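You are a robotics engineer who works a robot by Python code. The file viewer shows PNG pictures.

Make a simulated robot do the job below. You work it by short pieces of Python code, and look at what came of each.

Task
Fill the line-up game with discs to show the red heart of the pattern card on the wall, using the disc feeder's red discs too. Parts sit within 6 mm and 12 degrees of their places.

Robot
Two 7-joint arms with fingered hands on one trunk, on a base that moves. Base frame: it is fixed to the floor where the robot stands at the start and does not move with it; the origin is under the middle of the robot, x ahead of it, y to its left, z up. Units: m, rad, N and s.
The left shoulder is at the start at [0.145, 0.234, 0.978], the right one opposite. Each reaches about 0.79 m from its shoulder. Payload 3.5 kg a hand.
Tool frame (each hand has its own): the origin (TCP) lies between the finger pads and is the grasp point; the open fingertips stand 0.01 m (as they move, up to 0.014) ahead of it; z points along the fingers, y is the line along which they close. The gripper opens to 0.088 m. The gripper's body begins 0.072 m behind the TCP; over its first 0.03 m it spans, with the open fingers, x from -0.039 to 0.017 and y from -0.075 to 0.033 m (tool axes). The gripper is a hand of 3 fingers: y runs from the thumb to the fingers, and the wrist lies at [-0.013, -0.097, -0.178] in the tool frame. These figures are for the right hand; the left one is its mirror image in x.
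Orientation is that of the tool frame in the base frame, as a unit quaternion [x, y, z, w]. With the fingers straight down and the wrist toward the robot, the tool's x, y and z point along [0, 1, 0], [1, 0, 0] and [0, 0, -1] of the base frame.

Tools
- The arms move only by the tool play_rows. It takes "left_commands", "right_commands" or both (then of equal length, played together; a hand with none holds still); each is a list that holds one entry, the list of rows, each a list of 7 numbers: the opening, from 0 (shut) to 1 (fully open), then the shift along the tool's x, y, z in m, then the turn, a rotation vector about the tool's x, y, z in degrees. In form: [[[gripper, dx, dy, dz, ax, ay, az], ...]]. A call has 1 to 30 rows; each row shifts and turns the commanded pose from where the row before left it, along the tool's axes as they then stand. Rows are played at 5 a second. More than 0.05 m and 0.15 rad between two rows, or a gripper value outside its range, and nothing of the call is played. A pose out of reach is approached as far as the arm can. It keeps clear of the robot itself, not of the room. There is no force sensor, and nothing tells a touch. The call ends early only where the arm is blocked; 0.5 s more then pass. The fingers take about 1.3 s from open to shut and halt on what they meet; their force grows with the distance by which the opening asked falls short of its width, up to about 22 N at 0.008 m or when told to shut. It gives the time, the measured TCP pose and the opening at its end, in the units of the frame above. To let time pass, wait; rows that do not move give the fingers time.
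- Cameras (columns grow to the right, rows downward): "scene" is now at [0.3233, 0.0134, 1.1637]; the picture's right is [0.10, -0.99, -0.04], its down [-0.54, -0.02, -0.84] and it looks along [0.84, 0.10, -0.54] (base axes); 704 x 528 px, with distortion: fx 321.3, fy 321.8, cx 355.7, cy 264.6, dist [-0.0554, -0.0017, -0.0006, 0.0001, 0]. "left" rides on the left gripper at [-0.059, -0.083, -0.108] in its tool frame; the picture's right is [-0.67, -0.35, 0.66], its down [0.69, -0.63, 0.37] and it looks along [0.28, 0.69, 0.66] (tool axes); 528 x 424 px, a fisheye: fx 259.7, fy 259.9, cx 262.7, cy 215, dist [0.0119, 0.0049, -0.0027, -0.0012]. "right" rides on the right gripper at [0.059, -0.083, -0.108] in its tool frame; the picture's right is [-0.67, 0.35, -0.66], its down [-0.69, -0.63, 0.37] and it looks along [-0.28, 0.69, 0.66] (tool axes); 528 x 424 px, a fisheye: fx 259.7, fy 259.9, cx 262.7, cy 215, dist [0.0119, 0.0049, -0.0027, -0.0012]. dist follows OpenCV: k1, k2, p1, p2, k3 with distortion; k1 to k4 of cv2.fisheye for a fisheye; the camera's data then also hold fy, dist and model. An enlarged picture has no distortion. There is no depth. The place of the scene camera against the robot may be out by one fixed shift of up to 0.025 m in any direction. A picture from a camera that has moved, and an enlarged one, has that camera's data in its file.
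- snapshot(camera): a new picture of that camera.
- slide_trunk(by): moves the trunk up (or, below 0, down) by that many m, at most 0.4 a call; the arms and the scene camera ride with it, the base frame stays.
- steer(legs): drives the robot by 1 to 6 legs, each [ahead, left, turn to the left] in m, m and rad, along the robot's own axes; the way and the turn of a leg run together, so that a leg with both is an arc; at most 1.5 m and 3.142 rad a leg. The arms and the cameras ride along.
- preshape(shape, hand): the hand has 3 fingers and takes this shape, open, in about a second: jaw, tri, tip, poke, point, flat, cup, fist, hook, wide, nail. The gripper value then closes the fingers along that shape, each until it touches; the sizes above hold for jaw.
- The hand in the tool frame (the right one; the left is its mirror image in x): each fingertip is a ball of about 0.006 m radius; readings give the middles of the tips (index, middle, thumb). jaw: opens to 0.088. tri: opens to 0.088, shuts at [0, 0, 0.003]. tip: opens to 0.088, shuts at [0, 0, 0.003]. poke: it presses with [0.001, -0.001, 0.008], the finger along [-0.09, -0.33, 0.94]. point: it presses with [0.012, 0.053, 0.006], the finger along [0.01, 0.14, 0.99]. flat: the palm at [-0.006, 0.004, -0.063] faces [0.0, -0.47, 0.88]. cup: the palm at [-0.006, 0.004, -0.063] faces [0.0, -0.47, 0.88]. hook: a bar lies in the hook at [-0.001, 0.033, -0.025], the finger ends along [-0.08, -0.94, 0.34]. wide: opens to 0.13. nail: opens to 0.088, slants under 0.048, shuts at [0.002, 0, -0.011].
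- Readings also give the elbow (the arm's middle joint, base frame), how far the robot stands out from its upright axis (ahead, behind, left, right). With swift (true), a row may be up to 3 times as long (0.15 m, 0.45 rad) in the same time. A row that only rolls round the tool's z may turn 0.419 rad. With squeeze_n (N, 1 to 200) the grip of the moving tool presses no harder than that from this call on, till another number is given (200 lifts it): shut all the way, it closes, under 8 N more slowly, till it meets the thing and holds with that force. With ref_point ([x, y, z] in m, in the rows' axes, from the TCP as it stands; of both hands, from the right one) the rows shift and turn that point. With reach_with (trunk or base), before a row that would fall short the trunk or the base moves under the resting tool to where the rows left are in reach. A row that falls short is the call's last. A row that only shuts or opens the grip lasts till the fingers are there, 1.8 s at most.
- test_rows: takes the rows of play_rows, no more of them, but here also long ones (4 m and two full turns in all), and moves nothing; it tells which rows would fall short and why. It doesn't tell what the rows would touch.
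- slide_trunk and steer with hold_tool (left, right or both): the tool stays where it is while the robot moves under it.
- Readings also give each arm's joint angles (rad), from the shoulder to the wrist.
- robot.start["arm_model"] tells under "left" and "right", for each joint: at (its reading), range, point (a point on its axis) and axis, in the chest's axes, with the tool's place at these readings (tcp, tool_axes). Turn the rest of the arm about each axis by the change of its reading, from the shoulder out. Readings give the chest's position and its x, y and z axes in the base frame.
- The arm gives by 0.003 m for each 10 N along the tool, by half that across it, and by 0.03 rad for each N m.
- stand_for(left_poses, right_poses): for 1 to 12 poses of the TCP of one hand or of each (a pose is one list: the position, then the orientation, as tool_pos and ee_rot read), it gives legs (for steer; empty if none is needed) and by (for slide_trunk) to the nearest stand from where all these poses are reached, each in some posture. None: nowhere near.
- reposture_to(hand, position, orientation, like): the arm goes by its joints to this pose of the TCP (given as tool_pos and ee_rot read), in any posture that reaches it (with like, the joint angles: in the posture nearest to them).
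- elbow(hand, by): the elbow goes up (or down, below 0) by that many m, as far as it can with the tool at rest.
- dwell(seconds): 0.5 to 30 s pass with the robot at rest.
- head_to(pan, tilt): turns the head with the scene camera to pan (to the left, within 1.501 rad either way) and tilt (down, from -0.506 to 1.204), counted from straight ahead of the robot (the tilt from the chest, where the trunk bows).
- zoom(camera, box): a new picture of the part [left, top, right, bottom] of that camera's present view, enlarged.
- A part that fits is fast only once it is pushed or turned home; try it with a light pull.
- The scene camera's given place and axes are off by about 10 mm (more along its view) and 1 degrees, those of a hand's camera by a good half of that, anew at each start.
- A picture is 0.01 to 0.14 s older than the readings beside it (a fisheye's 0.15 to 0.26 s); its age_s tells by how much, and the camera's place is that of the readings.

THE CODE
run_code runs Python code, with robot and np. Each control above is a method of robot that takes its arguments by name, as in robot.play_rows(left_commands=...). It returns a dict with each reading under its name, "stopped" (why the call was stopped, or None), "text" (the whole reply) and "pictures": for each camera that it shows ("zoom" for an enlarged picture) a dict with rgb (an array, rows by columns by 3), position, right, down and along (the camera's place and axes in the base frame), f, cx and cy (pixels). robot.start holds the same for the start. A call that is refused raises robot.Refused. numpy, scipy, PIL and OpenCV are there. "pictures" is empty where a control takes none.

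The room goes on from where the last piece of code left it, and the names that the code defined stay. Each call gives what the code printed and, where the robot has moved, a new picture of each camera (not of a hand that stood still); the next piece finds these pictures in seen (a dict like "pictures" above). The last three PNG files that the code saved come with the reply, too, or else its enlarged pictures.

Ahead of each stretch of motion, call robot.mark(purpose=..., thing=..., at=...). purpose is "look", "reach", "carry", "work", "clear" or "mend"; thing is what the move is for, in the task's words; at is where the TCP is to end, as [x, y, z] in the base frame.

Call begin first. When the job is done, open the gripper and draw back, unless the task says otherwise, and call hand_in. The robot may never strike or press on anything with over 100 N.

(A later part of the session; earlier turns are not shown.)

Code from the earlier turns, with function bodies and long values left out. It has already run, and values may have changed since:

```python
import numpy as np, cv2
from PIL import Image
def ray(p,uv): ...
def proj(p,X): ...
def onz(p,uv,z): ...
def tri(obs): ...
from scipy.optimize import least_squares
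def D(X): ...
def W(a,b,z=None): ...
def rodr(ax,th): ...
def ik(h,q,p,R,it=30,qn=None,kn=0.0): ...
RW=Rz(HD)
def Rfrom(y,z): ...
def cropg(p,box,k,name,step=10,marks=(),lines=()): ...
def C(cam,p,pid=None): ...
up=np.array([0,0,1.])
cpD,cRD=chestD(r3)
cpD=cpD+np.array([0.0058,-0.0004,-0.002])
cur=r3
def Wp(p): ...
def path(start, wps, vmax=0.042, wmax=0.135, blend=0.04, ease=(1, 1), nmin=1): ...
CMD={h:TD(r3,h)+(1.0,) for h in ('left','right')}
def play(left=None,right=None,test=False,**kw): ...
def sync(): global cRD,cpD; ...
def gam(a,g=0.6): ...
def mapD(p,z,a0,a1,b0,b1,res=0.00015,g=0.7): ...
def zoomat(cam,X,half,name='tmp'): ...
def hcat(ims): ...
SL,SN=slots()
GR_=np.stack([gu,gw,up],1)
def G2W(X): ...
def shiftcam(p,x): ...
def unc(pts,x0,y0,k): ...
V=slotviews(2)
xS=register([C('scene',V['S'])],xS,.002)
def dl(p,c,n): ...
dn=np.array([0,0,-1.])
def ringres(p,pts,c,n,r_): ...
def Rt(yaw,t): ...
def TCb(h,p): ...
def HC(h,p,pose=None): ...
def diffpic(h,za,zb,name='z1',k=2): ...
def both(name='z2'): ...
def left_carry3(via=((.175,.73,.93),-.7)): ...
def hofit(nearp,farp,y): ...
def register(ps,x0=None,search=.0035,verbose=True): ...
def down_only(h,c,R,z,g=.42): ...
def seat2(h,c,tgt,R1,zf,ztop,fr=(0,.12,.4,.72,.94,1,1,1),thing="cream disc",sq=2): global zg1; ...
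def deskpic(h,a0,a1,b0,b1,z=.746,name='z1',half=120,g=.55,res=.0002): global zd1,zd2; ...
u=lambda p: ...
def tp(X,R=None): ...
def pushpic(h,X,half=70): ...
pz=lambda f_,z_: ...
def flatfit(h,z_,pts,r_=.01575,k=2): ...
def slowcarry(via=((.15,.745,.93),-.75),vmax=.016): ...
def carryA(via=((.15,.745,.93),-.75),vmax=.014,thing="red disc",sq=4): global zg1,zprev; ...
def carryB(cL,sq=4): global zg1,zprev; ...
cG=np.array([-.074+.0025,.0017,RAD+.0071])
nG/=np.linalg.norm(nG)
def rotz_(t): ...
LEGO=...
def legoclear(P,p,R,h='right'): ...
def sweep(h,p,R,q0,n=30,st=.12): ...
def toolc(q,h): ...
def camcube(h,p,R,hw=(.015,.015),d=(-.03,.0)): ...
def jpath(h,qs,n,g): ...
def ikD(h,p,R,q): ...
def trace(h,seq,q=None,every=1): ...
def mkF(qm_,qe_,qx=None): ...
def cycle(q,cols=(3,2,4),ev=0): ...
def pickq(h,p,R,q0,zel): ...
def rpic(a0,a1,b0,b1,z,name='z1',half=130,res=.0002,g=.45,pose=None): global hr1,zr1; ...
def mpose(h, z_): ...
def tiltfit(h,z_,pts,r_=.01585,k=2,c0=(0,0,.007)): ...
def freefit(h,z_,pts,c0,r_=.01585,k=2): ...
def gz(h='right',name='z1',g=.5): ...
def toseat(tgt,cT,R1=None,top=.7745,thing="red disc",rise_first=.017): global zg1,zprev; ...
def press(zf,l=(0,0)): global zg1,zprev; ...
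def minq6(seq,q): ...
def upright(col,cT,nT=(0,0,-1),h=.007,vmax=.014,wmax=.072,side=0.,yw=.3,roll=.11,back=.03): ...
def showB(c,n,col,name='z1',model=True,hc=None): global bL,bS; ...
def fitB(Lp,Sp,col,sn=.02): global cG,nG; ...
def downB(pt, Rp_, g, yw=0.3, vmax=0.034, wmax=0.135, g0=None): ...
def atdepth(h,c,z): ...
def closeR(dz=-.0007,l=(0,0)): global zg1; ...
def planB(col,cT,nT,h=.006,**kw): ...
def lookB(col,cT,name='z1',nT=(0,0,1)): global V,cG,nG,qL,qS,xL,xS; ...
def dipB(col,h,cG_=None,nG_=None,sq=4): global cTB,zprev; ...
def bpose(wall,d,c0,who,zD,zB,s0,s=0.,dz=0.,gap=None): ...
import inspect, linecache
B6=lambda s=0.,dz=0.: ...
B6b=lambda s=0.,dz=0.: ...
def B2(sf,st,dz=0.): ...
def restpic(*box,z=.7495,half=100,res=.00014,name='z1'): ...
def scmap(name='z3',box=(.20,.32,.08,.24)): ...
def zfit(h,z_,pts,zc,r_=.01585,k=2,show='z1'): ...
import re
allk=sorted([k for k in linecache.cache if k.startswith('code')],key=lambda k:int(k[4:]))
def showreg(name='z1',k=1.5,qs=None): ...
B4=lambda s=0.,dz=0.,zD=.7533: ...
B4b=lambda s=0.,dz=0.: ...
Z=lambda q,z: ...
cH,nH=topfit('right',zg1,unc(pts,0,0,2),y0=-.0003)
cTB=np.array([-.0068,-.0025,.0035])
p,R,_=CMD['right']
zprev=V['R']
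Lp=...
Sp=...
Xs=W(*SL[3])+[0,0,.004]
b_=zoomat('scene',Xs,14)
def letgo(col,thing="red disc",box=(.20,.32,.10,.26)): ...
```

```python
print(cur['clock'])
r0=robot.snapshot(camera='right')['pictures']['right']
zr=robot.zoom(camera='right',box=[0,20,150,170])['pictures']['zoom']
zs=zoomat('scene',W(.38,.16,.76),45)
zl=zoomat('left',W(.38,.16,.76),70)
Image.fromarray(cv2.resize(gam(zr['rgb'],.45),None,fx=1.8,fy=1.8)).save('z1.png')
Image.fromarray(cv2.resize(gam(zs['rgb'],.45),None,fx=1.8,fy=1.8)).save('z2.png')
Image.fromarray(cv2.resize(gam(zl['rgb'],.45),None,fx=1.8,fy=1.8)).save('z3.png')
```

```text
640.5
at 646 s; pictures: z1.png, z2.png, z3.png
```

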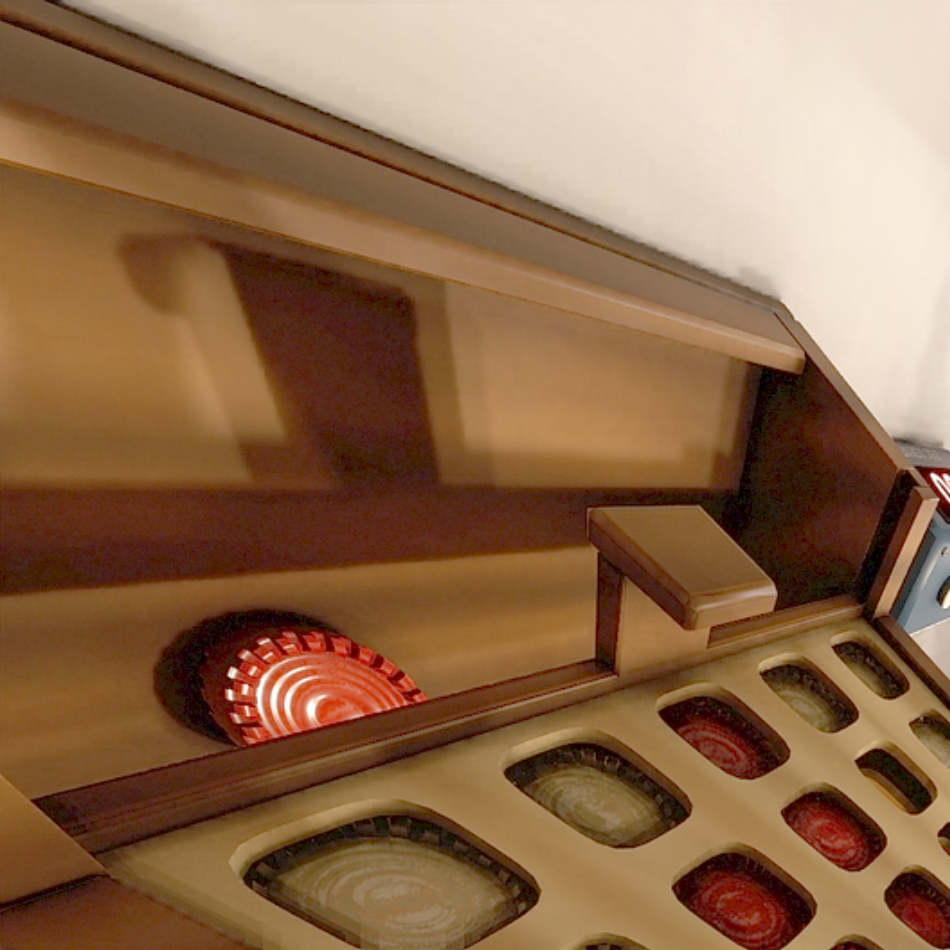

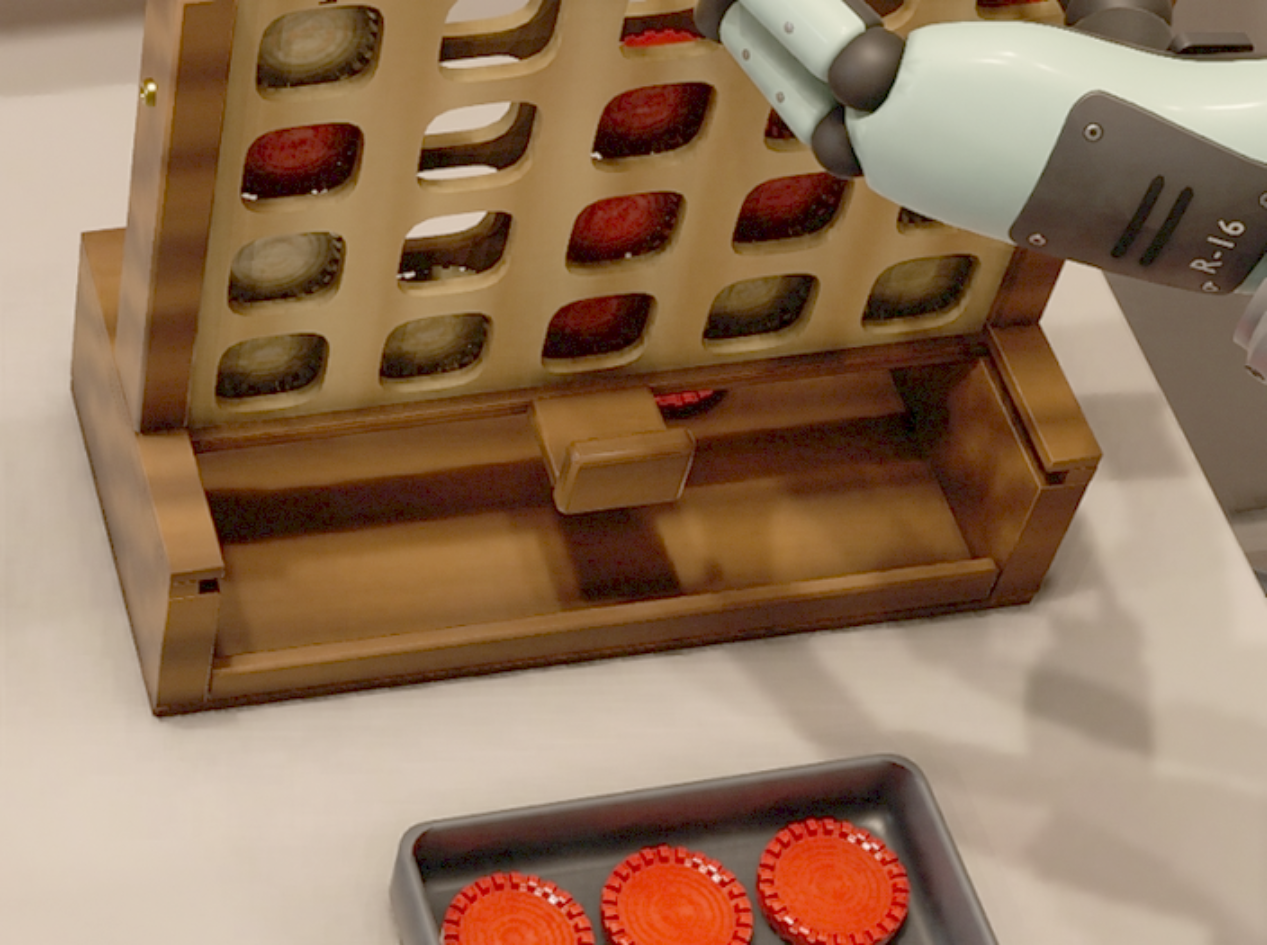

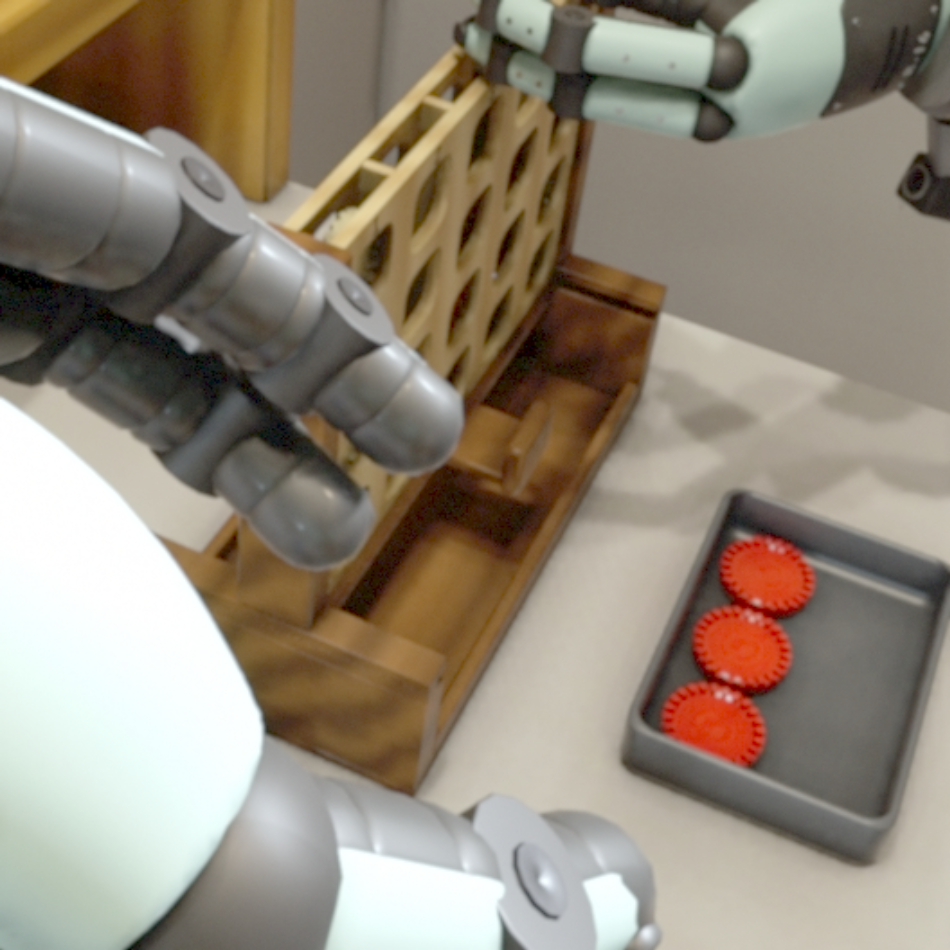

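```python
zr=zoomat('right',W(.385,.15,.76),85); pm,Rm=mpose('right',zr); hr=HC('right',zr,(pm,Rm))
sc=C('scene',zs); print(D(hr['position']),D(sc['position']))
sc=shiftcam(sc,xS)
ims=[]
for z in (.7425,.7485):
    ims.append(hcat([mapD(hr,z,.32,.46,.06,.25,res=.00025,g=.45),mapD(sc,z,.32,.46,.06,.25,res=.00025,g=.45)]))
Image.fromarray(np.vstack(ims)).save('z1.png')
Image.fromarray(cropg(dict(rgb=gam(zr['rgb'],.45)),(0,0,528,528),2,None)).save('z2.png')
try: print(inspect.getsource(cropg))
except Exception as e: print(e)
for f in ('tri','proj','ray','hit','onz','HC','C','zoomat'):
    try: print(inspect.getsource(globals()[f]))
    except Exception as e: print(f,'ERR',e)
```

```text
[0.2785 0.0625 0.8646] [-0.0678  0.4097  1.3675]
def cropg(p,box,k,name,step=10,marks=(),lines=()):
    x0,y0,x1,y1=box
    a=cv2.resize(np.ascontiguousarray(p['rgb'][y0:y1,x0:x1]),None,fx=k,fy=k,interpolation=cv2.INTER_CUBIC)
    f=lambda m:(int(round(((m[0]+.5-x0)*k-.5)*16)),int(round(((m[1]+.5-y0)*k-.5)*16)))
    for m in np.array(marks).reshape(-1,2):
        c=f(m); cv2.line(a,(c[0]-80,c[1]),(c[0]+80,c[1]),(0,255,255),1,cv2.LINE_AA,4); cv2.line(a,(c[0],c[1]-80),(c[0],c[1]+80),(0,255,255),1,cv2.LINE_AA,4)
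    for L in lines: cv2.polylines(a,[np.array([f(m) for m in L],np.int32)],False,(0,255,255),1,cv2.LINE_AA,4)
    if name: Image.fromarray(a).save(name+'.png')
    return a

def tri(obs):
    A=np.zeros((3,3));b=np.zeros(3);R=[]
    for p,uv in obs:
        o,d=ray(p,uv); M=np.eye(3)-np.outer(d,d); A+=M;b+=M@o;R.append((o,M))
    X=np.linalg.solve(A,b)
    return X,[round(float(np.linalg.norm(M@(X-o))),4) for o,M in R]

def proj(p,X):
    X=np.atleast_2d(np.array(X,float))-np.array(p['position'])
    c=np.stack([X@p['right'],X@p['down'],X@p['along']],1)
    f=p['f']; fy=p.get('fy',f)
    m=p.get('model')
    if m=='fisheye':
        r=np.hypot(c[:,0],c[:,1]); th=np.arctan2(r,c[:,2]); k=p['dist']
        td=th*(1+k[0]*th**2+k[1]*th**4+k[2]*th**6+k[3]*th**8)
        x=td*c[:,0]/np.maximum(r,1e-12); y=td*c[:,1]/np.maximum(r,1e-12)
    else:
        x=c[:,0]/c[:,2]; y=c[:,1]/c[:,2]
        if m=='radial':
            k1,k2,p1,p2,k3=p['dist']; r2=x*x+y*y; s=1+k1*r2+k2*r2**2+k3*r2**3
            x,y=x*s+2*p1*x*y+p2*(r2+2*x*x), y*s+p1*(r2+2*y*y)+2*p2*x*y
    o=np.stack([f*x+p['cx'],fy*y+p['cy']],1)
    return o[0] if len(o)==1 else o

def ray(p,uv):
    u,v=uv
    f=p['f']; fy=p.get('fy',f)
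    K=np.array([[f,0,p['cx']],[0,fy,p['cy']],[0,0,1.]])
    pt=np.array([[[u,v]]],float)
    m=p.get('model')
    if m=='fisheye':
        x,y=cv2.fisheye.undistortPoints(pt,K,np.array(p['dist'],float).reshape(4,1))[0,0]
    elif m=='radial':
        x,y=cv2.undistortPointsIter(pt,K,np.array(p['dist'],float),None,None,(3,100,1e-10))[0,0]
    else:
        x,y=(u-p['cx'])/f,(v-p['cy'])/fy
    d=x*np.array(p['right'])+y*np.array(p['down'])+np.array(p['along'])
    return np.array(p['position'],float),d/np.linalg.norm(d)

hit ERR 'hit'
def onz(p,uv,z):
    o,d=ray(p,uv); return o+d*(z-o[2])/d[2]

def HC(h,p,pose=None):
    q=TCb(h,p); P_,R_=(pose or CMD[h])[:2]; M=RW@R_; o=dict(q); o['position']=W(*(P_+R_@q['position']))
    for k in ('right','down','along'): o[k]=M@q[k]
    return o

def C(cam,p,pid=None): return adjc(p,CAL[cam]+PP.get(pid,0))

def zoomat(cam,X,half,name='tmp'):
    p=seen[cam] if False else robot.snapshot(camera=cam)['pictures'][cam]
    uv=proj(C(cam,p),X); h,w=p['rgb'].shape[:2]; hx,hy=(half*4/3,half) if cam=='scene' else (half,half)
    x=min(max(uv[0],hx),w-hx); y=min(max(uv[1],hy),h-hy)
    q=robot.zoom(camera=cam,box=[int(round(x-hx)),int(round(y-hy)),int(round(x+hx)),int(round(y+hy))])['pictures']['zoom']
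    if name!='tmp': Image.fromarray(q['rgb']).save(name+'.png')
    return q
at 648 s; pictures: z1.png, z2.png
```

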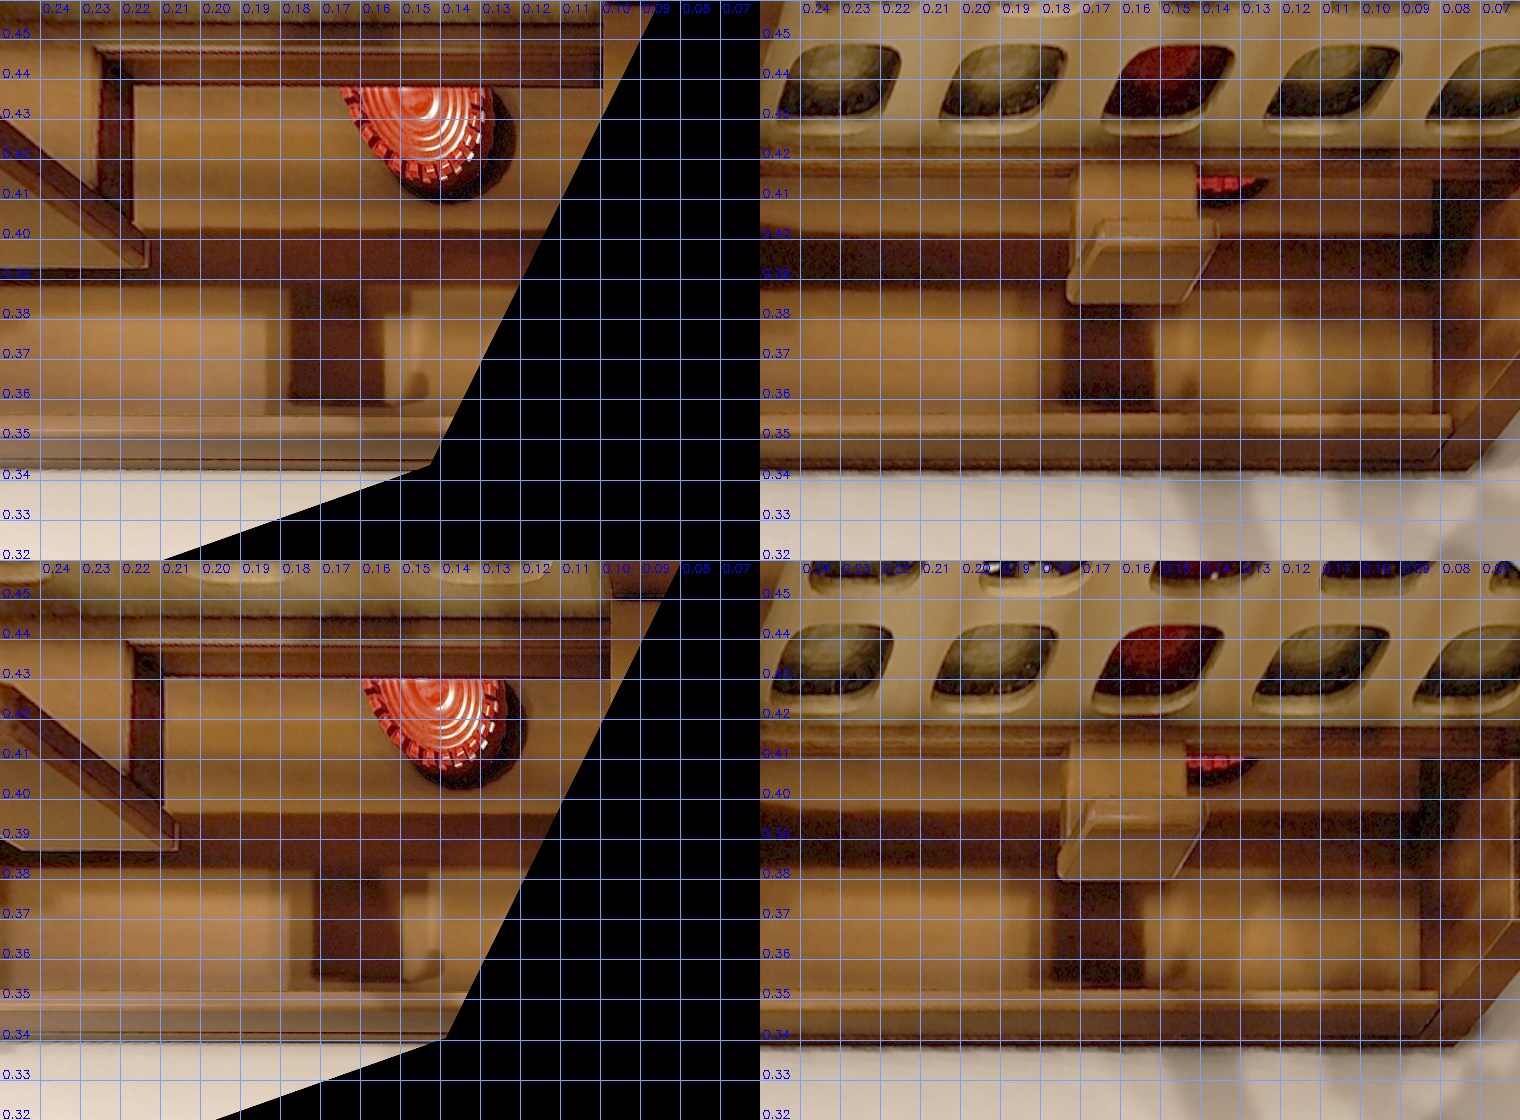

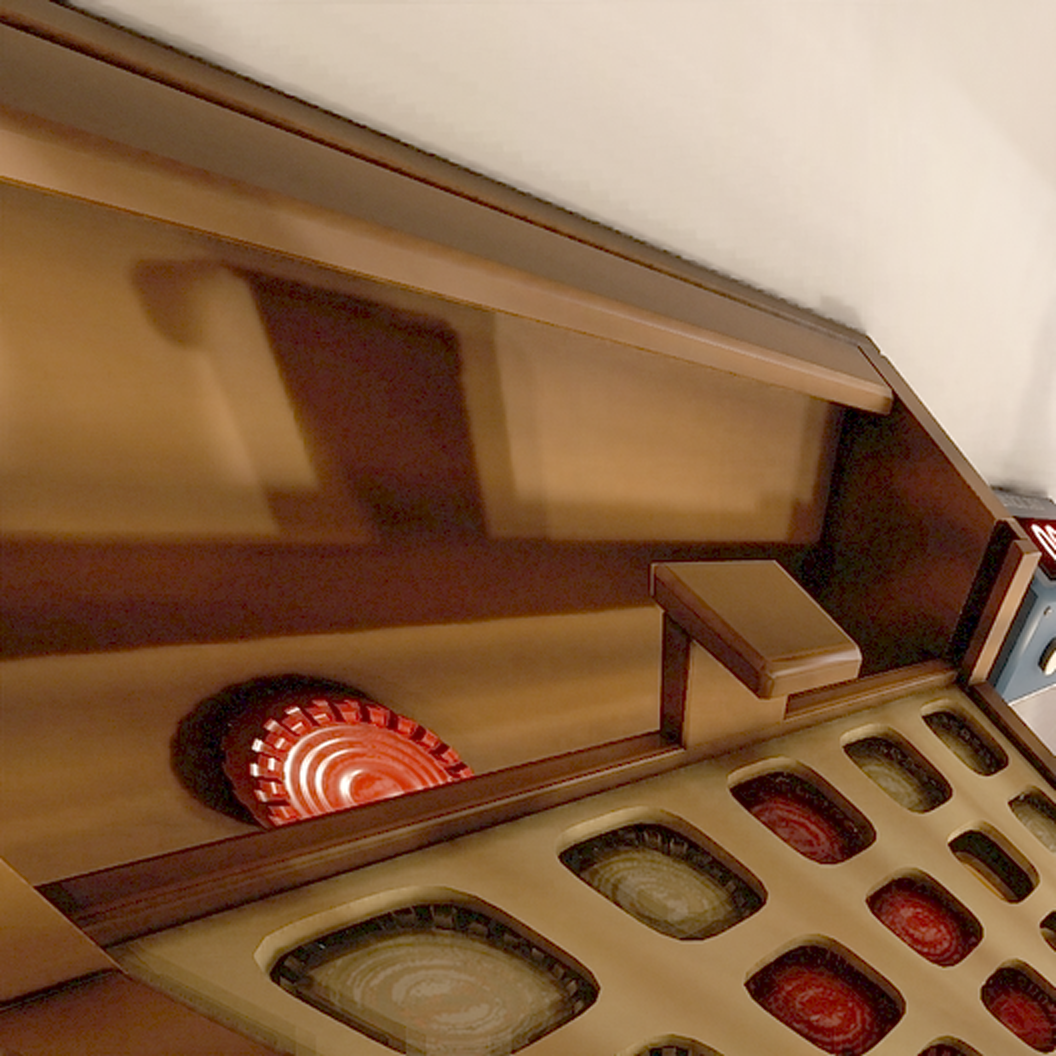

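```python
zd=zoomat('right',W(.428,.14,.752),28); hd=HC('right',zd,(pm,Rm))
Image.fromarray(cropg(dict(rgb=gam(zd['rgb'],.5)),(0,0,528,528),2,None)).save('z1.png')
zs2=zoomat('scene',W(.42,.14,.75),12); Image.fromarray(cv2.resize(gam(zs2['rgb'],.4),None,fx=1.5,fy=1.5)).save('z2.png')
zs3=zoomat('scene',W(.44,.17,.80),60); Image.fromarray(cv2.resize(gam(zs3['rgb'],.5),None,fx=2,fy=2)).save('z3.png')
```

```text
at 653 s; pictures: z1.png, z2.png, z3.png
```

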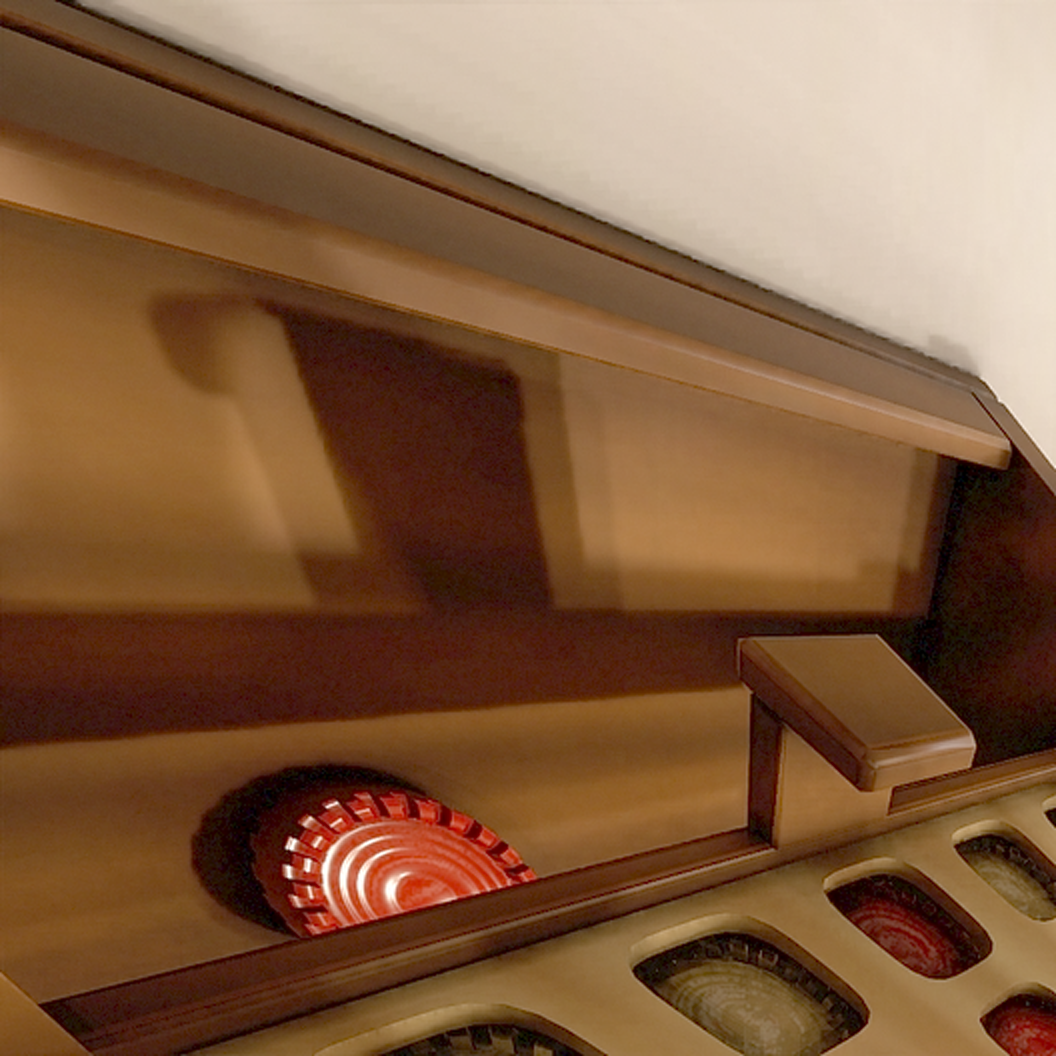

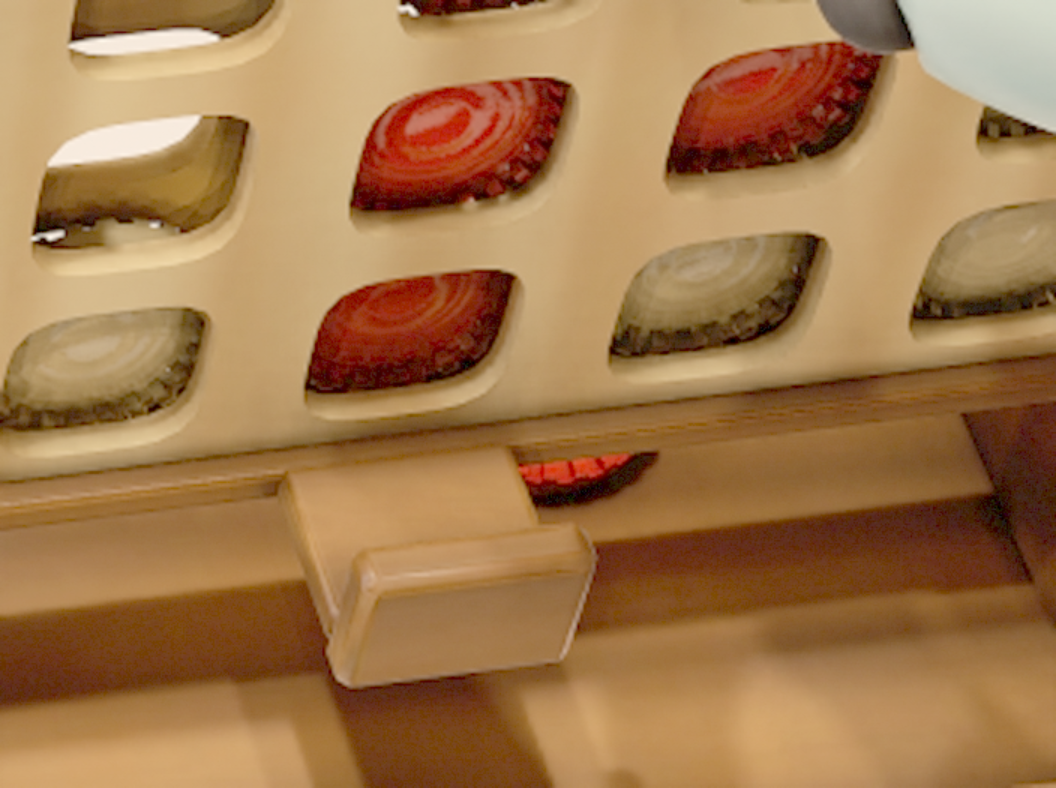

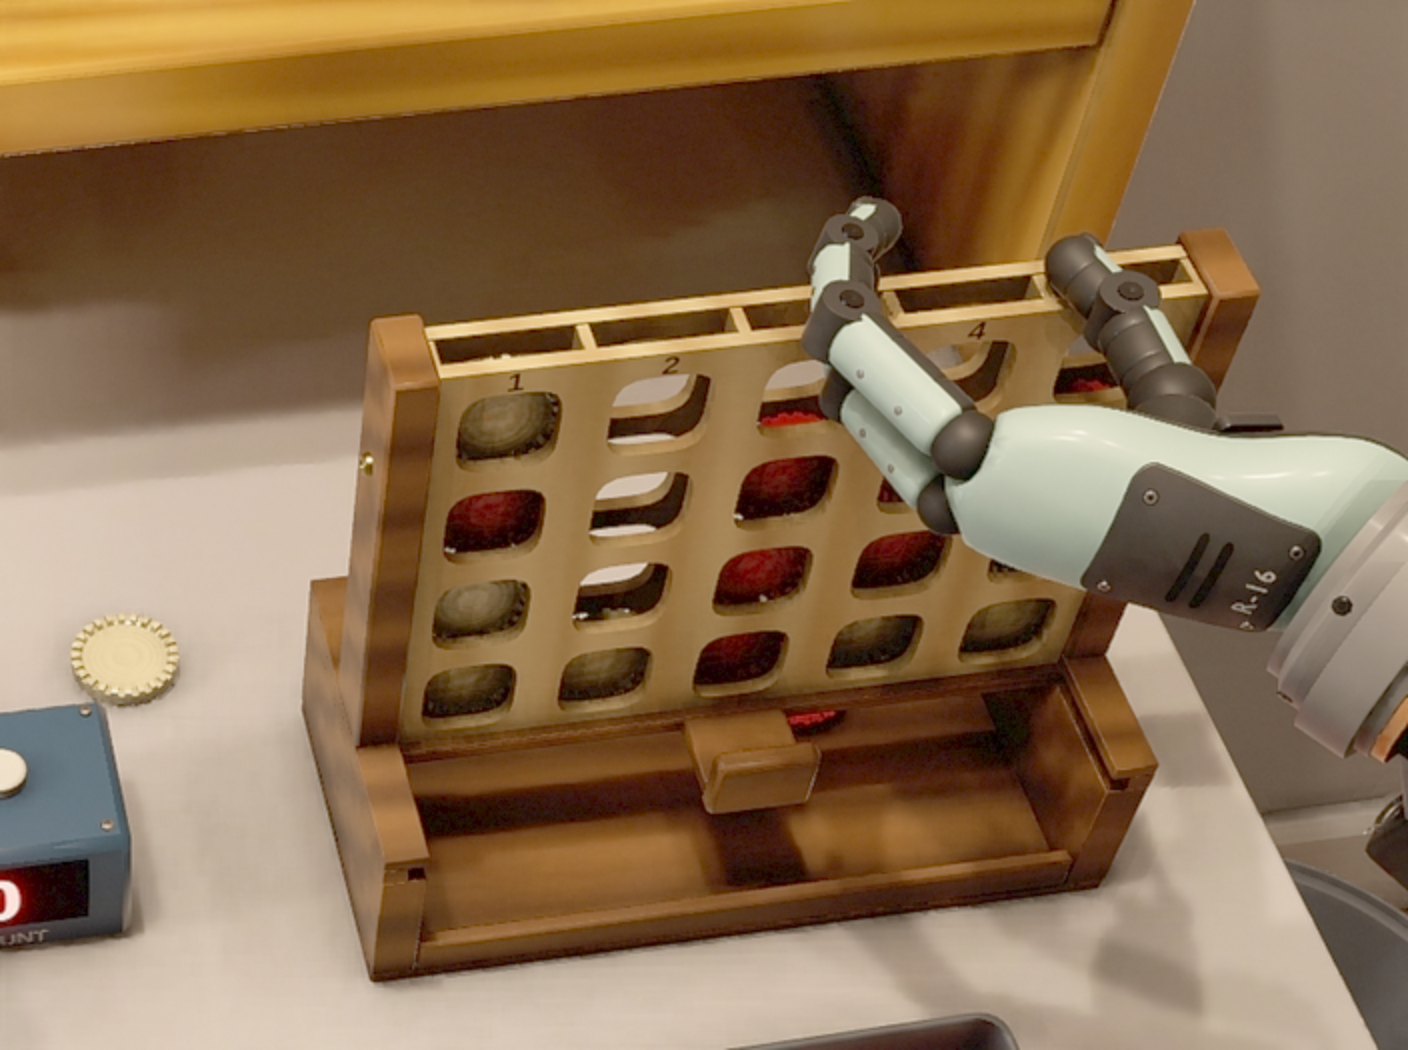

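```python
ptsD=unc([(303,936),(290,905),(284,872),(286,845),(298,820),(325,801),(358,792),(395,791),(430,799),(465,815),(497,838),(520,860),(536,878)],0,0,2)
cen=np.array(unc([(428,893)],0,0,2)[0])
for n0 in ([0,0,1],[-.5,0,1],[-.3,.3,1]):
    def un(x): n=RW@np.array([x[3],x[4],1.]); return W(*x[:3]),n/np.linalg.norm(n)
    so=least_squares(lambda x:np.concatenate([ringres(hd,ptsD,un(x)[0]+un(x)[1]*.0029,un(x)[1],.0159),(proj(hd,un(x)[0]+un(x)[1]*.002)-cen)*.5]),[.428,.14,.75,n0[0],n0[1]],x_scale=[1e-3]*3+[.05]*2)
    print(np.round(so.x,4),np.sqrt((so.fun**2).mean()))
cD,nD=un(so.x)
Image.fromarray(cropg(dict(rgb=gam(zd['rgb'],.5)),(0,264,350,528),3,None,lines=dl(hd,cD,nD))).save('z1.png')
s3=shiftcam(C('scene',zs3),xS); P=lambda x,y:((x+.5)/2-.5,(y+.5)/2-.5)
def ona(p,uv,a):
    o,d=ray(p,uv); oD=D(o); dD=RW.T@d; return oD+dD*(a-oD[0])/dD[0]
def onb(p,uv,b):
    o,d=ray(p,uv); oD=D(o); dD=RW.T@d; return oD+dD*(b-oD[1])/dD[1]
FL=D(onz(s3,P(372,980),.7395)); FR=D(onz(s3,P(1102,886),.7395)); RL=D(onz(s3,P(303,708),.7395)); print('FL',FL,'FR',FR,'RL',RL)
for nme,uv,a in (('cheek top FL',(385,866),FL[0]),('cheek top inner',(428,861),FL[0]),('R cheek top outer',(1158,765),FR[0]),('R cheek top inner',(1118,773),FR[0]),('rear top',(311,580),RL[0]),('lip top front L',(422,945),FL[0]),('lip top front R',(1072,862),FL[0]),('lip bottom L',(414,970),FL[0]),('groove',(416,874),FL[0])):
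    print(nme,np.round(ona(s3,P(*uv),a),4))
# tab by scene + right
for nme,us,ur in (('tab top front R',(819,757),(868,792)),('tab bottom front R',(811,801),(737,640)),('tab top front L',(716,767),(975,750)),('tab bottom front L',(708,812),(878,636)),('stem root R top',(782,711),(778,848)),('lip L rear top',(420,935),(1005,468))):
    X,e=tri([(s3,P(*us)),(hd,P(*ur))]); print(nme,np.round(D(X),4),e)
```

```text
[ 0.4172  0.1347  0.7568 -0.3507  0.0551] 1.060498582496578
[ 0.4172  0.1347  0.7568 -0.3507  0.0551] 1.060498582500154
[ 0.4172  0.1347  0.7568 -0.3507  0.0551] 1.0604985824986073
FL [0.3453 0.2787 0.7395] FR [0.3446 0.0702 0.7395] RL [0.4433 0.2788 0.7395]
cheek top FL [0.3453 0.2789 0.7918]
cheek top inner [0.3453 0.2675 0.7916]
R cheek top outer [0.3446 0.0707 0.7937]
R cheek top inner [0.3446 0.0814 0.7924]
rear top [0.4433 0.2793 0.7949]
lip top front L [0.3453 0.2659 0.7533]
lip top front R [0.3453 0.0824 0.7523]
lip bottom L [0.3453 0.2671 0.7417]
groove [0.3453 0.2703 0.7865]
tab top front R [0.3566 0.1614 0.8027] [0.0017, 0.0017]
tab bottom front R [0.3538 0.161  0.7848] [0.0, 0.0]
tab top front L [0.3563 0.1893 0.8021] [0.0004, 0.0004]
tab bottom front L [0.3546 0.1889 0.7843] [0.0002, 0.0002]
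stem root R top [0.3807 0.1619 0.7908] [0.0003, 0.0003]
lip L rear top [0.3479 0.2661 0.755 ] [0.0004, 0.0004]
at 653 s; pictures: z1.png
```

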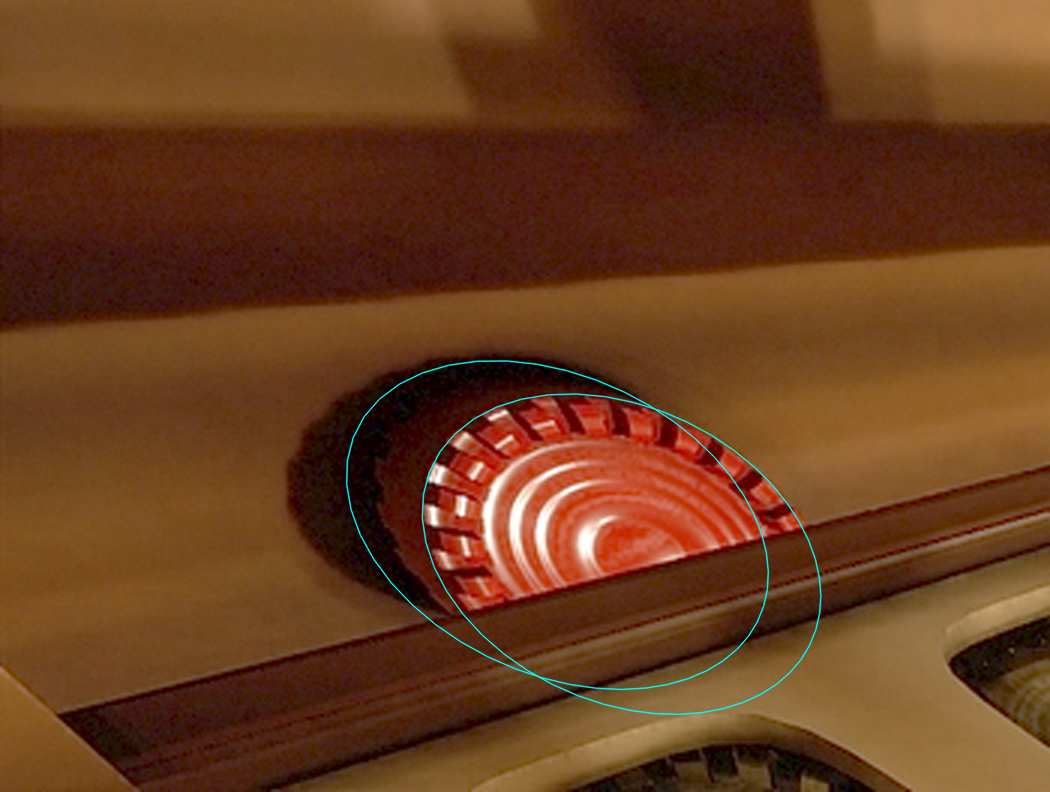

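```python
def Rflat(psi,phi,roll=0.):
    f=np.array([np.cos(phi)*np.cos(psi),np.cos(phi)*np.sin(psi),-np.sin(phi)]); n=dn-f*(f@dn); n/=np.linalg.norm(n); n=rodr(f,roll)@n
    return Rfrom(.882*f-.471*n,.471*f+.882*n)
tipF=np.array([-.002,.089,-.016])
sync(); q0=np.array(cur['right_joint angles']); p,R,g=CMD['right']
def qpath(seq,q):
    out=[]
    for p_,R_,_ in seq: q=ik('right',q,cRD.T@(p_-cpD),cRD.T@R_)[0]; out.append(q)
    return np.array(out)
for psi in (0,.3,.5):
    Rf=Rflat(psi,.35); f=Rf@np.array([0,.882,.471]); tgt=np.array([.418,.139,.7575]); 
    pf=tgt-Rf@tipF; ph=tgt-f*.085+up*.004-Rf@tipF
    seq=path(CMD['right'],[(p+np.array([-.04,0,.005]),R,g),(ph+np.array([-.01,0,.06]),Rf,g),(ph,Rf,g),(pf,Rf,g)],vmax=.03,wmax=.13,blend=.02)
    Q=qpath(seq,q0); print(psi,'q6',np.round(Q[:,5],2)); trace('right',seq,q0,0)
    for o in sweep('right',pf,Rf,Q[-1])[::6]: print('   ',np.round(o[0],2),np.round(o[1],2),'lego %.3f margin %.2f'%(o[2],o[3]))
```

```text
0 q6 [ 0.54  0.49  0.37  0.21  0.05 -0.11 -0.26 -0.39 -0.51 -0.62 -0.72 -0.81 -0.9  -0.99 -1.07 -1.14 -1.2  -1.15 -1.05 -0.97 -0.91 -0.84 -0.81]
right 23 rows lego -0.009 margin 0.54 dq 0.16 err 0.0000 [ 0.47  0.57 -0.54  1.3   0.49 -0.81  0.79] elbow [-0.06  0.05  0.96]
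    [ 0.39  0.05  0.21  1.3   0.4  -0.96  0.04] [-0.07  0.17  0.91] lego -0.016 margin 0.45
    [ 0.38  0.21 -0.01  1.3   0.45 -0.92  0.26] [-0.07  0.13  0.92] lego -0.014 margin 0.61
    [ 0.4   0.37 -0.24  1.3   0.48 -0.88  0.49] [-0.07  0.09  0.93] lego -0.009 margin 0.77
    [ 0.45  0.52 -0.46  1.3   0.49 -0.82  0.71] [-0.06  0.06  0.95] lego -0.001 margin 0.92
    [ 0.53  0.65 -0.69  1.31  0.49 -0.77  0.94] [-0.04  0.03  0.98] lego 0.009 margin 1.05
    [ 0.75  0.82 -1.16  1.32  0.43 -0.68  1.39] [-0.01  0.    1.03] lego 0.024 margin 1.20
    [ 1.02  0.86 -1.62  1.32  0.31 -0.62  1.86] [0.03 0.01 1.08] lego 0.033 margin 0.95
    [ 1.26  0.8  -2.06  1.32  0.16 -0.59  2.35] [0.07 0.03 1.13] lego 0.037 margin 0.51
    [ 1.45  0.64 -2.46  1.31  0.03 -0.61  2.87] [0.1  0.08 1.15] lego 0.037 margin 0.10
0.3 q6 [ 0.54  0.49  0.38  0.23  0.09 -0.06 -0.18 -0.28 -0.36 -0.42 -0.47 -0.51 -0.53 -0.53 -0.53 -0.51 -0.47 -0.42 -0.38 -0.34 -0.28 -0.25]
right 22 rows lego -0.009 margin 0.63 dq 0.17 err 0.0001 [ 0.84  0.89 -1.3   1.18  0.85 -0.25  0.67] elbow [ 0.   -0.01  1.06]
    [ 0.48  0.1   0.39  1.16  0.79 -1.1  -0.5 ] [-0.05  0.16  0.93] lego -0.005 margin 0.50
    [ 0.55 -0.03  0.65  1.17  0.69 -1.18 -0.65] [-0.03  0.19  0.93] lego -0.006 margin 0.37
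    [ 0.65 -0.14  0.91  1.17  0.58 -1.23 -0.8 ] [-0.01  0.22  0.95] lego -0.000 margin 0.27
    [ 0.49  0.6  -0.44  1.16  1.05 -0.68 -0.03] [-0.05  0.04  0.97] lego 0.031 margin 1.01
    [ 0.67  0.82 -0.95  1.18  1.04 -0.41  0.3 ] [-0.02 -0.    1.02] lego 0.043 margin 1.14
    [ 0.84  0.89 -1.3   1.18  0.85 -0.25  0.67] [ 0.   -0.01  1.06] lego 0.043 margin 1.15
    [ 0.96  0.91 -1.54  1.18  0.46 -0.17  1.19] [ 0.02 -0.01  1.08] lego 0.043 margin 1.02
    [ 1.05  0.9  -1.7   1.18  0.02 -0.15  1.73] [ 0.03 -0.    1.1 ] lego 0.043 margin 0.87
    [ 1.13  0.89 -1.86  1.18 -0.41 -0.17  2.28] [0.05 0.01 1.11] lego 0.043 margin 0.71
    [ 1.25  0.84 -2.1   1.18 -0.74 -0.26  2.84] [0.06 0.02 1.13] lego 0.043 margin 0.16
0.5 q6 [ 0.54  0.49  0.38  0.24  0.11 -0.   -0.1  -0.17 -0.21 -0.23 -0.23 -0.21 -0.16 -0.1  -0.01  0.04  0.07  0.1   0.14  0.19  0.22]
right 21 rows lego 0.020 margin 0.70 dq 0.21 err 0.0001 [ 1.11  0.86 -1.86  0.99  0.49  0.22  1.06] elbow [0.05 0.01 1.1 ]
    [ 0.57  0.62 -0.44  0.98 -2.03  0.75  2.19] [-0.03  0.03  0.99] lego 0.056 margin 0.81
    [ 0.7   0.79 -0.89  0.99 -1.59  0.49  2.3 ] [-0.01  0.01  1.02] lego 0.057 margin 0.70
    [ 0.86  0.86 -1.28  0.99 -1.08  0.3   2.18] [ 0.01 -0.    1.06] lego 0.057 margin 0.83
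    [ 0.97  0.88 -1.53  1.   -0.52  0.21  1.83] [0.03 0.   1.08] lego 0.057 margin 0.96
    [ 1.05  0.88 -1.71  0.99  0.03  0.2   1.41] [0.04 0.01 1.09] lego 0.057 margin 0.86
    [ 1.11  0.86 -1.86  0.99  0.49  0.22  1.06] [0.05 0.01 1.1 ] lego 0.057 margin 0.70
    [ 1.23  0.82 -2.13  0.99  1.01  0.32  0.68] [0.06 0.03 1.12] lego 0.057 margin 0.43
    [ 1.36  0.69 -2.55  0.98  1.42  0.54  0.49] [0.09 0.06 1.13] lego 0.057 margin 0.02
at 653 s; pictures: none, as the robot has not moved
```

```python
print(LEGO)
sync(); q0=np.array(cur['right_joint angles']); p,R,g=CMD['right']
for psi in (.15,.25,.33):
    Rf=Rflat(psi,.33); f=Rf@np.array([0,.882,.471]); tgt=np.array([.418,.139,.7575]); pf=tgt-Rf@tipF
    t1_=tgt-f*.058; th=t1_.copy(); th[2]=.845; ph=th-Rf@tipF
    seq=path(CMD['right'],[(p+np.array([-.03,0,.004]),R,g),(ph+np.array([0,0,.02]),Rf,g),(ph,Rf,g)],vmax=.03,wmax=.13,blend=.02)
    Q=qpath(seq,q0); print(psi,'tip',np.round(t1_,3),'TCP',np.round(ph,3),'q6',np.round(Q[:,5],2)); q1=trace('right',seq,q0,0)
    s2=path(seq[-1],[(t1_-Rf@tipF,Rf,g),(pf,Rf,g)],vmax=.02); q2=trace('right',s2,q1,0)
    Re=Rflat(psi,.6); s3=path(s2[-1],[(np.array([.39,.15,.7545])-Rf@tipF,Rf,g),(np.array([.368,.18,.7545])-Re@tipF,Re,g)],vmax=.02); q3=trace('right',s3,q2,0)
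    Rk=Rt(1.56,-.24); s4=path(s3[-1],[(s3[-1][0]+np.array([-.02,0,.06]),Re,g),(np.array([.33,.18,.80]),Rk,g),(np.array([.3665,.18,.753]),Rk,g)],vmax=.03); q4=trace('right',s4,q3,0); print('   q6',np.round(qpath(s4,q3)[:,5],2))
```

```text
[(array([0.035, 0.165, 0.852]), array([0.115, 0.125, 0.845]), 0.02), (array([0.045, 0.18 , 0.83 ]), array([0.115, 0.135, 0.83 ]), 0.015)]
0.15 tip [0.364 0.131 0.776] TCP [0.279 0.12  0.815] q6 [ 0.54  0.47  0.34  0.19  0.04 -0.11 -0.25 -0.36 -0.46 -0.54 -0.62 -0.68 -0.74 -0.78 -0.82 -0.85 -0.84 -0.82]
right 18 rows lego 0.007 margin 0.65 dq 0.16 err 0.0002 [ 0.46  1.02 -0.73  1.76  0.71 -0.82  0.96] elbow [-0.08 -0.05  1.04]
right 8 rows lego 0.017 margin 0.77 dq 0.10 err 0.0002 [ 0.6   0.76 -0.86  1.26  0.62 -0.54  0.78] elbow [-0.03  0.01  1.01]
right 6 rows lego 0.012 margin 1.00 dq 0.14 err 0.0001 [ 0.64  0.81 -0.89  1.51  0.92 -1.03  0.92] elbow [-0.03 -0.    1.02]
right 17 rows lego 0.051 margin 0.29 dq 0.30 err 0.0001 [ 1.04  0.43 -0.8   0.33  2.19 -1.28 -1.66] elbow [0.08 0.12 1.05]
   q6 [-1.05 -1.12 -1.13 -1.09 -1.   -0.92 -0.85 -0.8  -0.78 -0.81 -0.87 -0.95 -1.05 -1.13 -1.19 -1.24 -1.28]
0.25 tip [0.365 0.125 0.776] TCP [0.282 0.106 0.815] q6 [ 0.54  0.47  0.33  0.18  0.02 -0.12 -0.25 -0.34 -0.42 -0.49 -0.54 -0.58 -0.6  -0.62 -0.62 -0.6  -0.58]
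right 17 rows lego 0.013 margin 0.68 dq 0.18 err 0.0001 [ 0.62  1.15 -0.97  1.71  0.75 -0.58  0.92] elbow [-0.07 -0.07  1.09]
right 8 rows lego 0.010 margin 0.82 dq 0.10 err 0.0001 [ 0.74  0.86 -1.13  1.21  0.73 -0.34  0.74] elbow [-0.01 -0.01  1.04]
right 6 rows lego 0.026 margin 1.03 dq 0.13 err 0.0000 [ 0.8   0.92 -1.18  1.49  1.   -0.81  0.88] elbow [-0.   -0.02  1.06]
right 16 rows lego 0.050 margin 0.29 dq 0.30 err 0.0001 [ 1.06  0.45 -0.96  0.33  2.35 -1.25 -1.69] elbow [0.08 0.12 1.06]
   q6 [-0.83 -0.89 -0.89 -0.84 -0.75 -0.67 -0.61 -0.59 -0.63 -0.71 -0.81 -0.92 -1.02 -1.11 -1.19 -1.25]
0.33 tip [0.366 0.121 0.776] TCP [0.285 0.095 0.815] q6 [ 0.54  0.47  0.34  0.2   0.05 -0.09 -0.2  -0.29 -0.36 -0.41 -0.44 -0.46 -0.46 -0.45 -0.43 -0.4  -0.38]
right 17 rows lego 0.019 margin 0.71 dq 0.18 err 0.0002 [ 0.79  1.23 -1.22  1.65  0.77 -0.38  0.87] elbow [-0.05 -0.07  1.12]
right 8 rows lego 0.011 margin 0.88 dq 0.09 err 0.0001 [ 0.89  0.9  -1.42  1.15  0.77 -0.15  0.76] elbow [ 0.01 -0.01  1.07]
right 6 rows lego 0.024 margin 1.06 dq 0.14 err 0.0000 [ 0.99  0.97 -1.47  1.46  1.05 -0.6   0.85] elbow [ 0.02 -0.02  1.1 ]
right 15 rows lego 0.050 margin 0.29 dq 0.39 err 0.0001 [ 1.08  0.46 -1.09  0.33  2.48 -1.22 -1.71] elbow [0.08 0.12 1.06]
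   q6 [-0.62 -0.67 -0.67 -0.61 -0.51 -0.42 -0.4  -0.48 -0.59 -0.71 -0.83 -0.94 -1.04 -1.14 -1.22]
at 653 s; pictures: none, as the robot has not moved
```

```python
s0_=C('scene',robot.snapshot(camera='scene')['pictures']['scene'])
for nme,uv,z in (('base',(595,525),.02),('base top edge',(590,497),.02),('wall foot',(640,455),0),('wall foot',(560,310),0)): print(nme,np.round(D(onz(s0_,uv,z)),3))
l0=robot.snapshot(camera='left')['pictures']['left']; Image.fromarray(cv2.resize(gam(l0['rgb'],.7),None,fx=2,fy=2)).save('z1.png')
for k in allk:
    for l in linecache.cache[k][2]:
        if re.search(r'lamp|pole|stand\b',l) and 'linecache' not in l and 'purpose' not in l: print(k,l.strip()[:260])
```

```text
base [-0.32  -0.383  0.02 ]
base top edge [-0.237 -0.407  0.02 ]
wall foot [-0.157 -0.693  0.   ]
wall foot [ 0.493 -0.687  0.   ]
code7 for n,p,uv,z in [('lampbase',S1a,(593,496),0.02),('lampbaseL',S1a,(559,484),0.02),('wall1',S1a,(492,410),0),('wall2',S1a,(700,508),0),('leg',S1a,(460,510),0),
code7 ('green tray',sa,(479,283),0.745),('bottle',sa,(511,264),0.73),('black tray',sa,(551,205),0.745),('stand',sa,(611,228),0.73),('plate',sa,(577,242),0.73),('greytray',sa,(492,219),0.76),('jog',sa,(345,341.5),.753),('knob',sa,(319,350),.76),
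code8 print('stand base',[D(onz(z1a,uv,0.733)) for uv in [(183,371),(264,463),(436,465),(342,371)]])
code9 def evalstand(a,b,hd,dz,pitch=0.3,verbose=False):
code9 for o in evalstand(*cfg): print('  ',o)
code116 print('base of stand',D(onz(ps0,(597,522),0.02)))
at 656 s; pictures: z1.png
```

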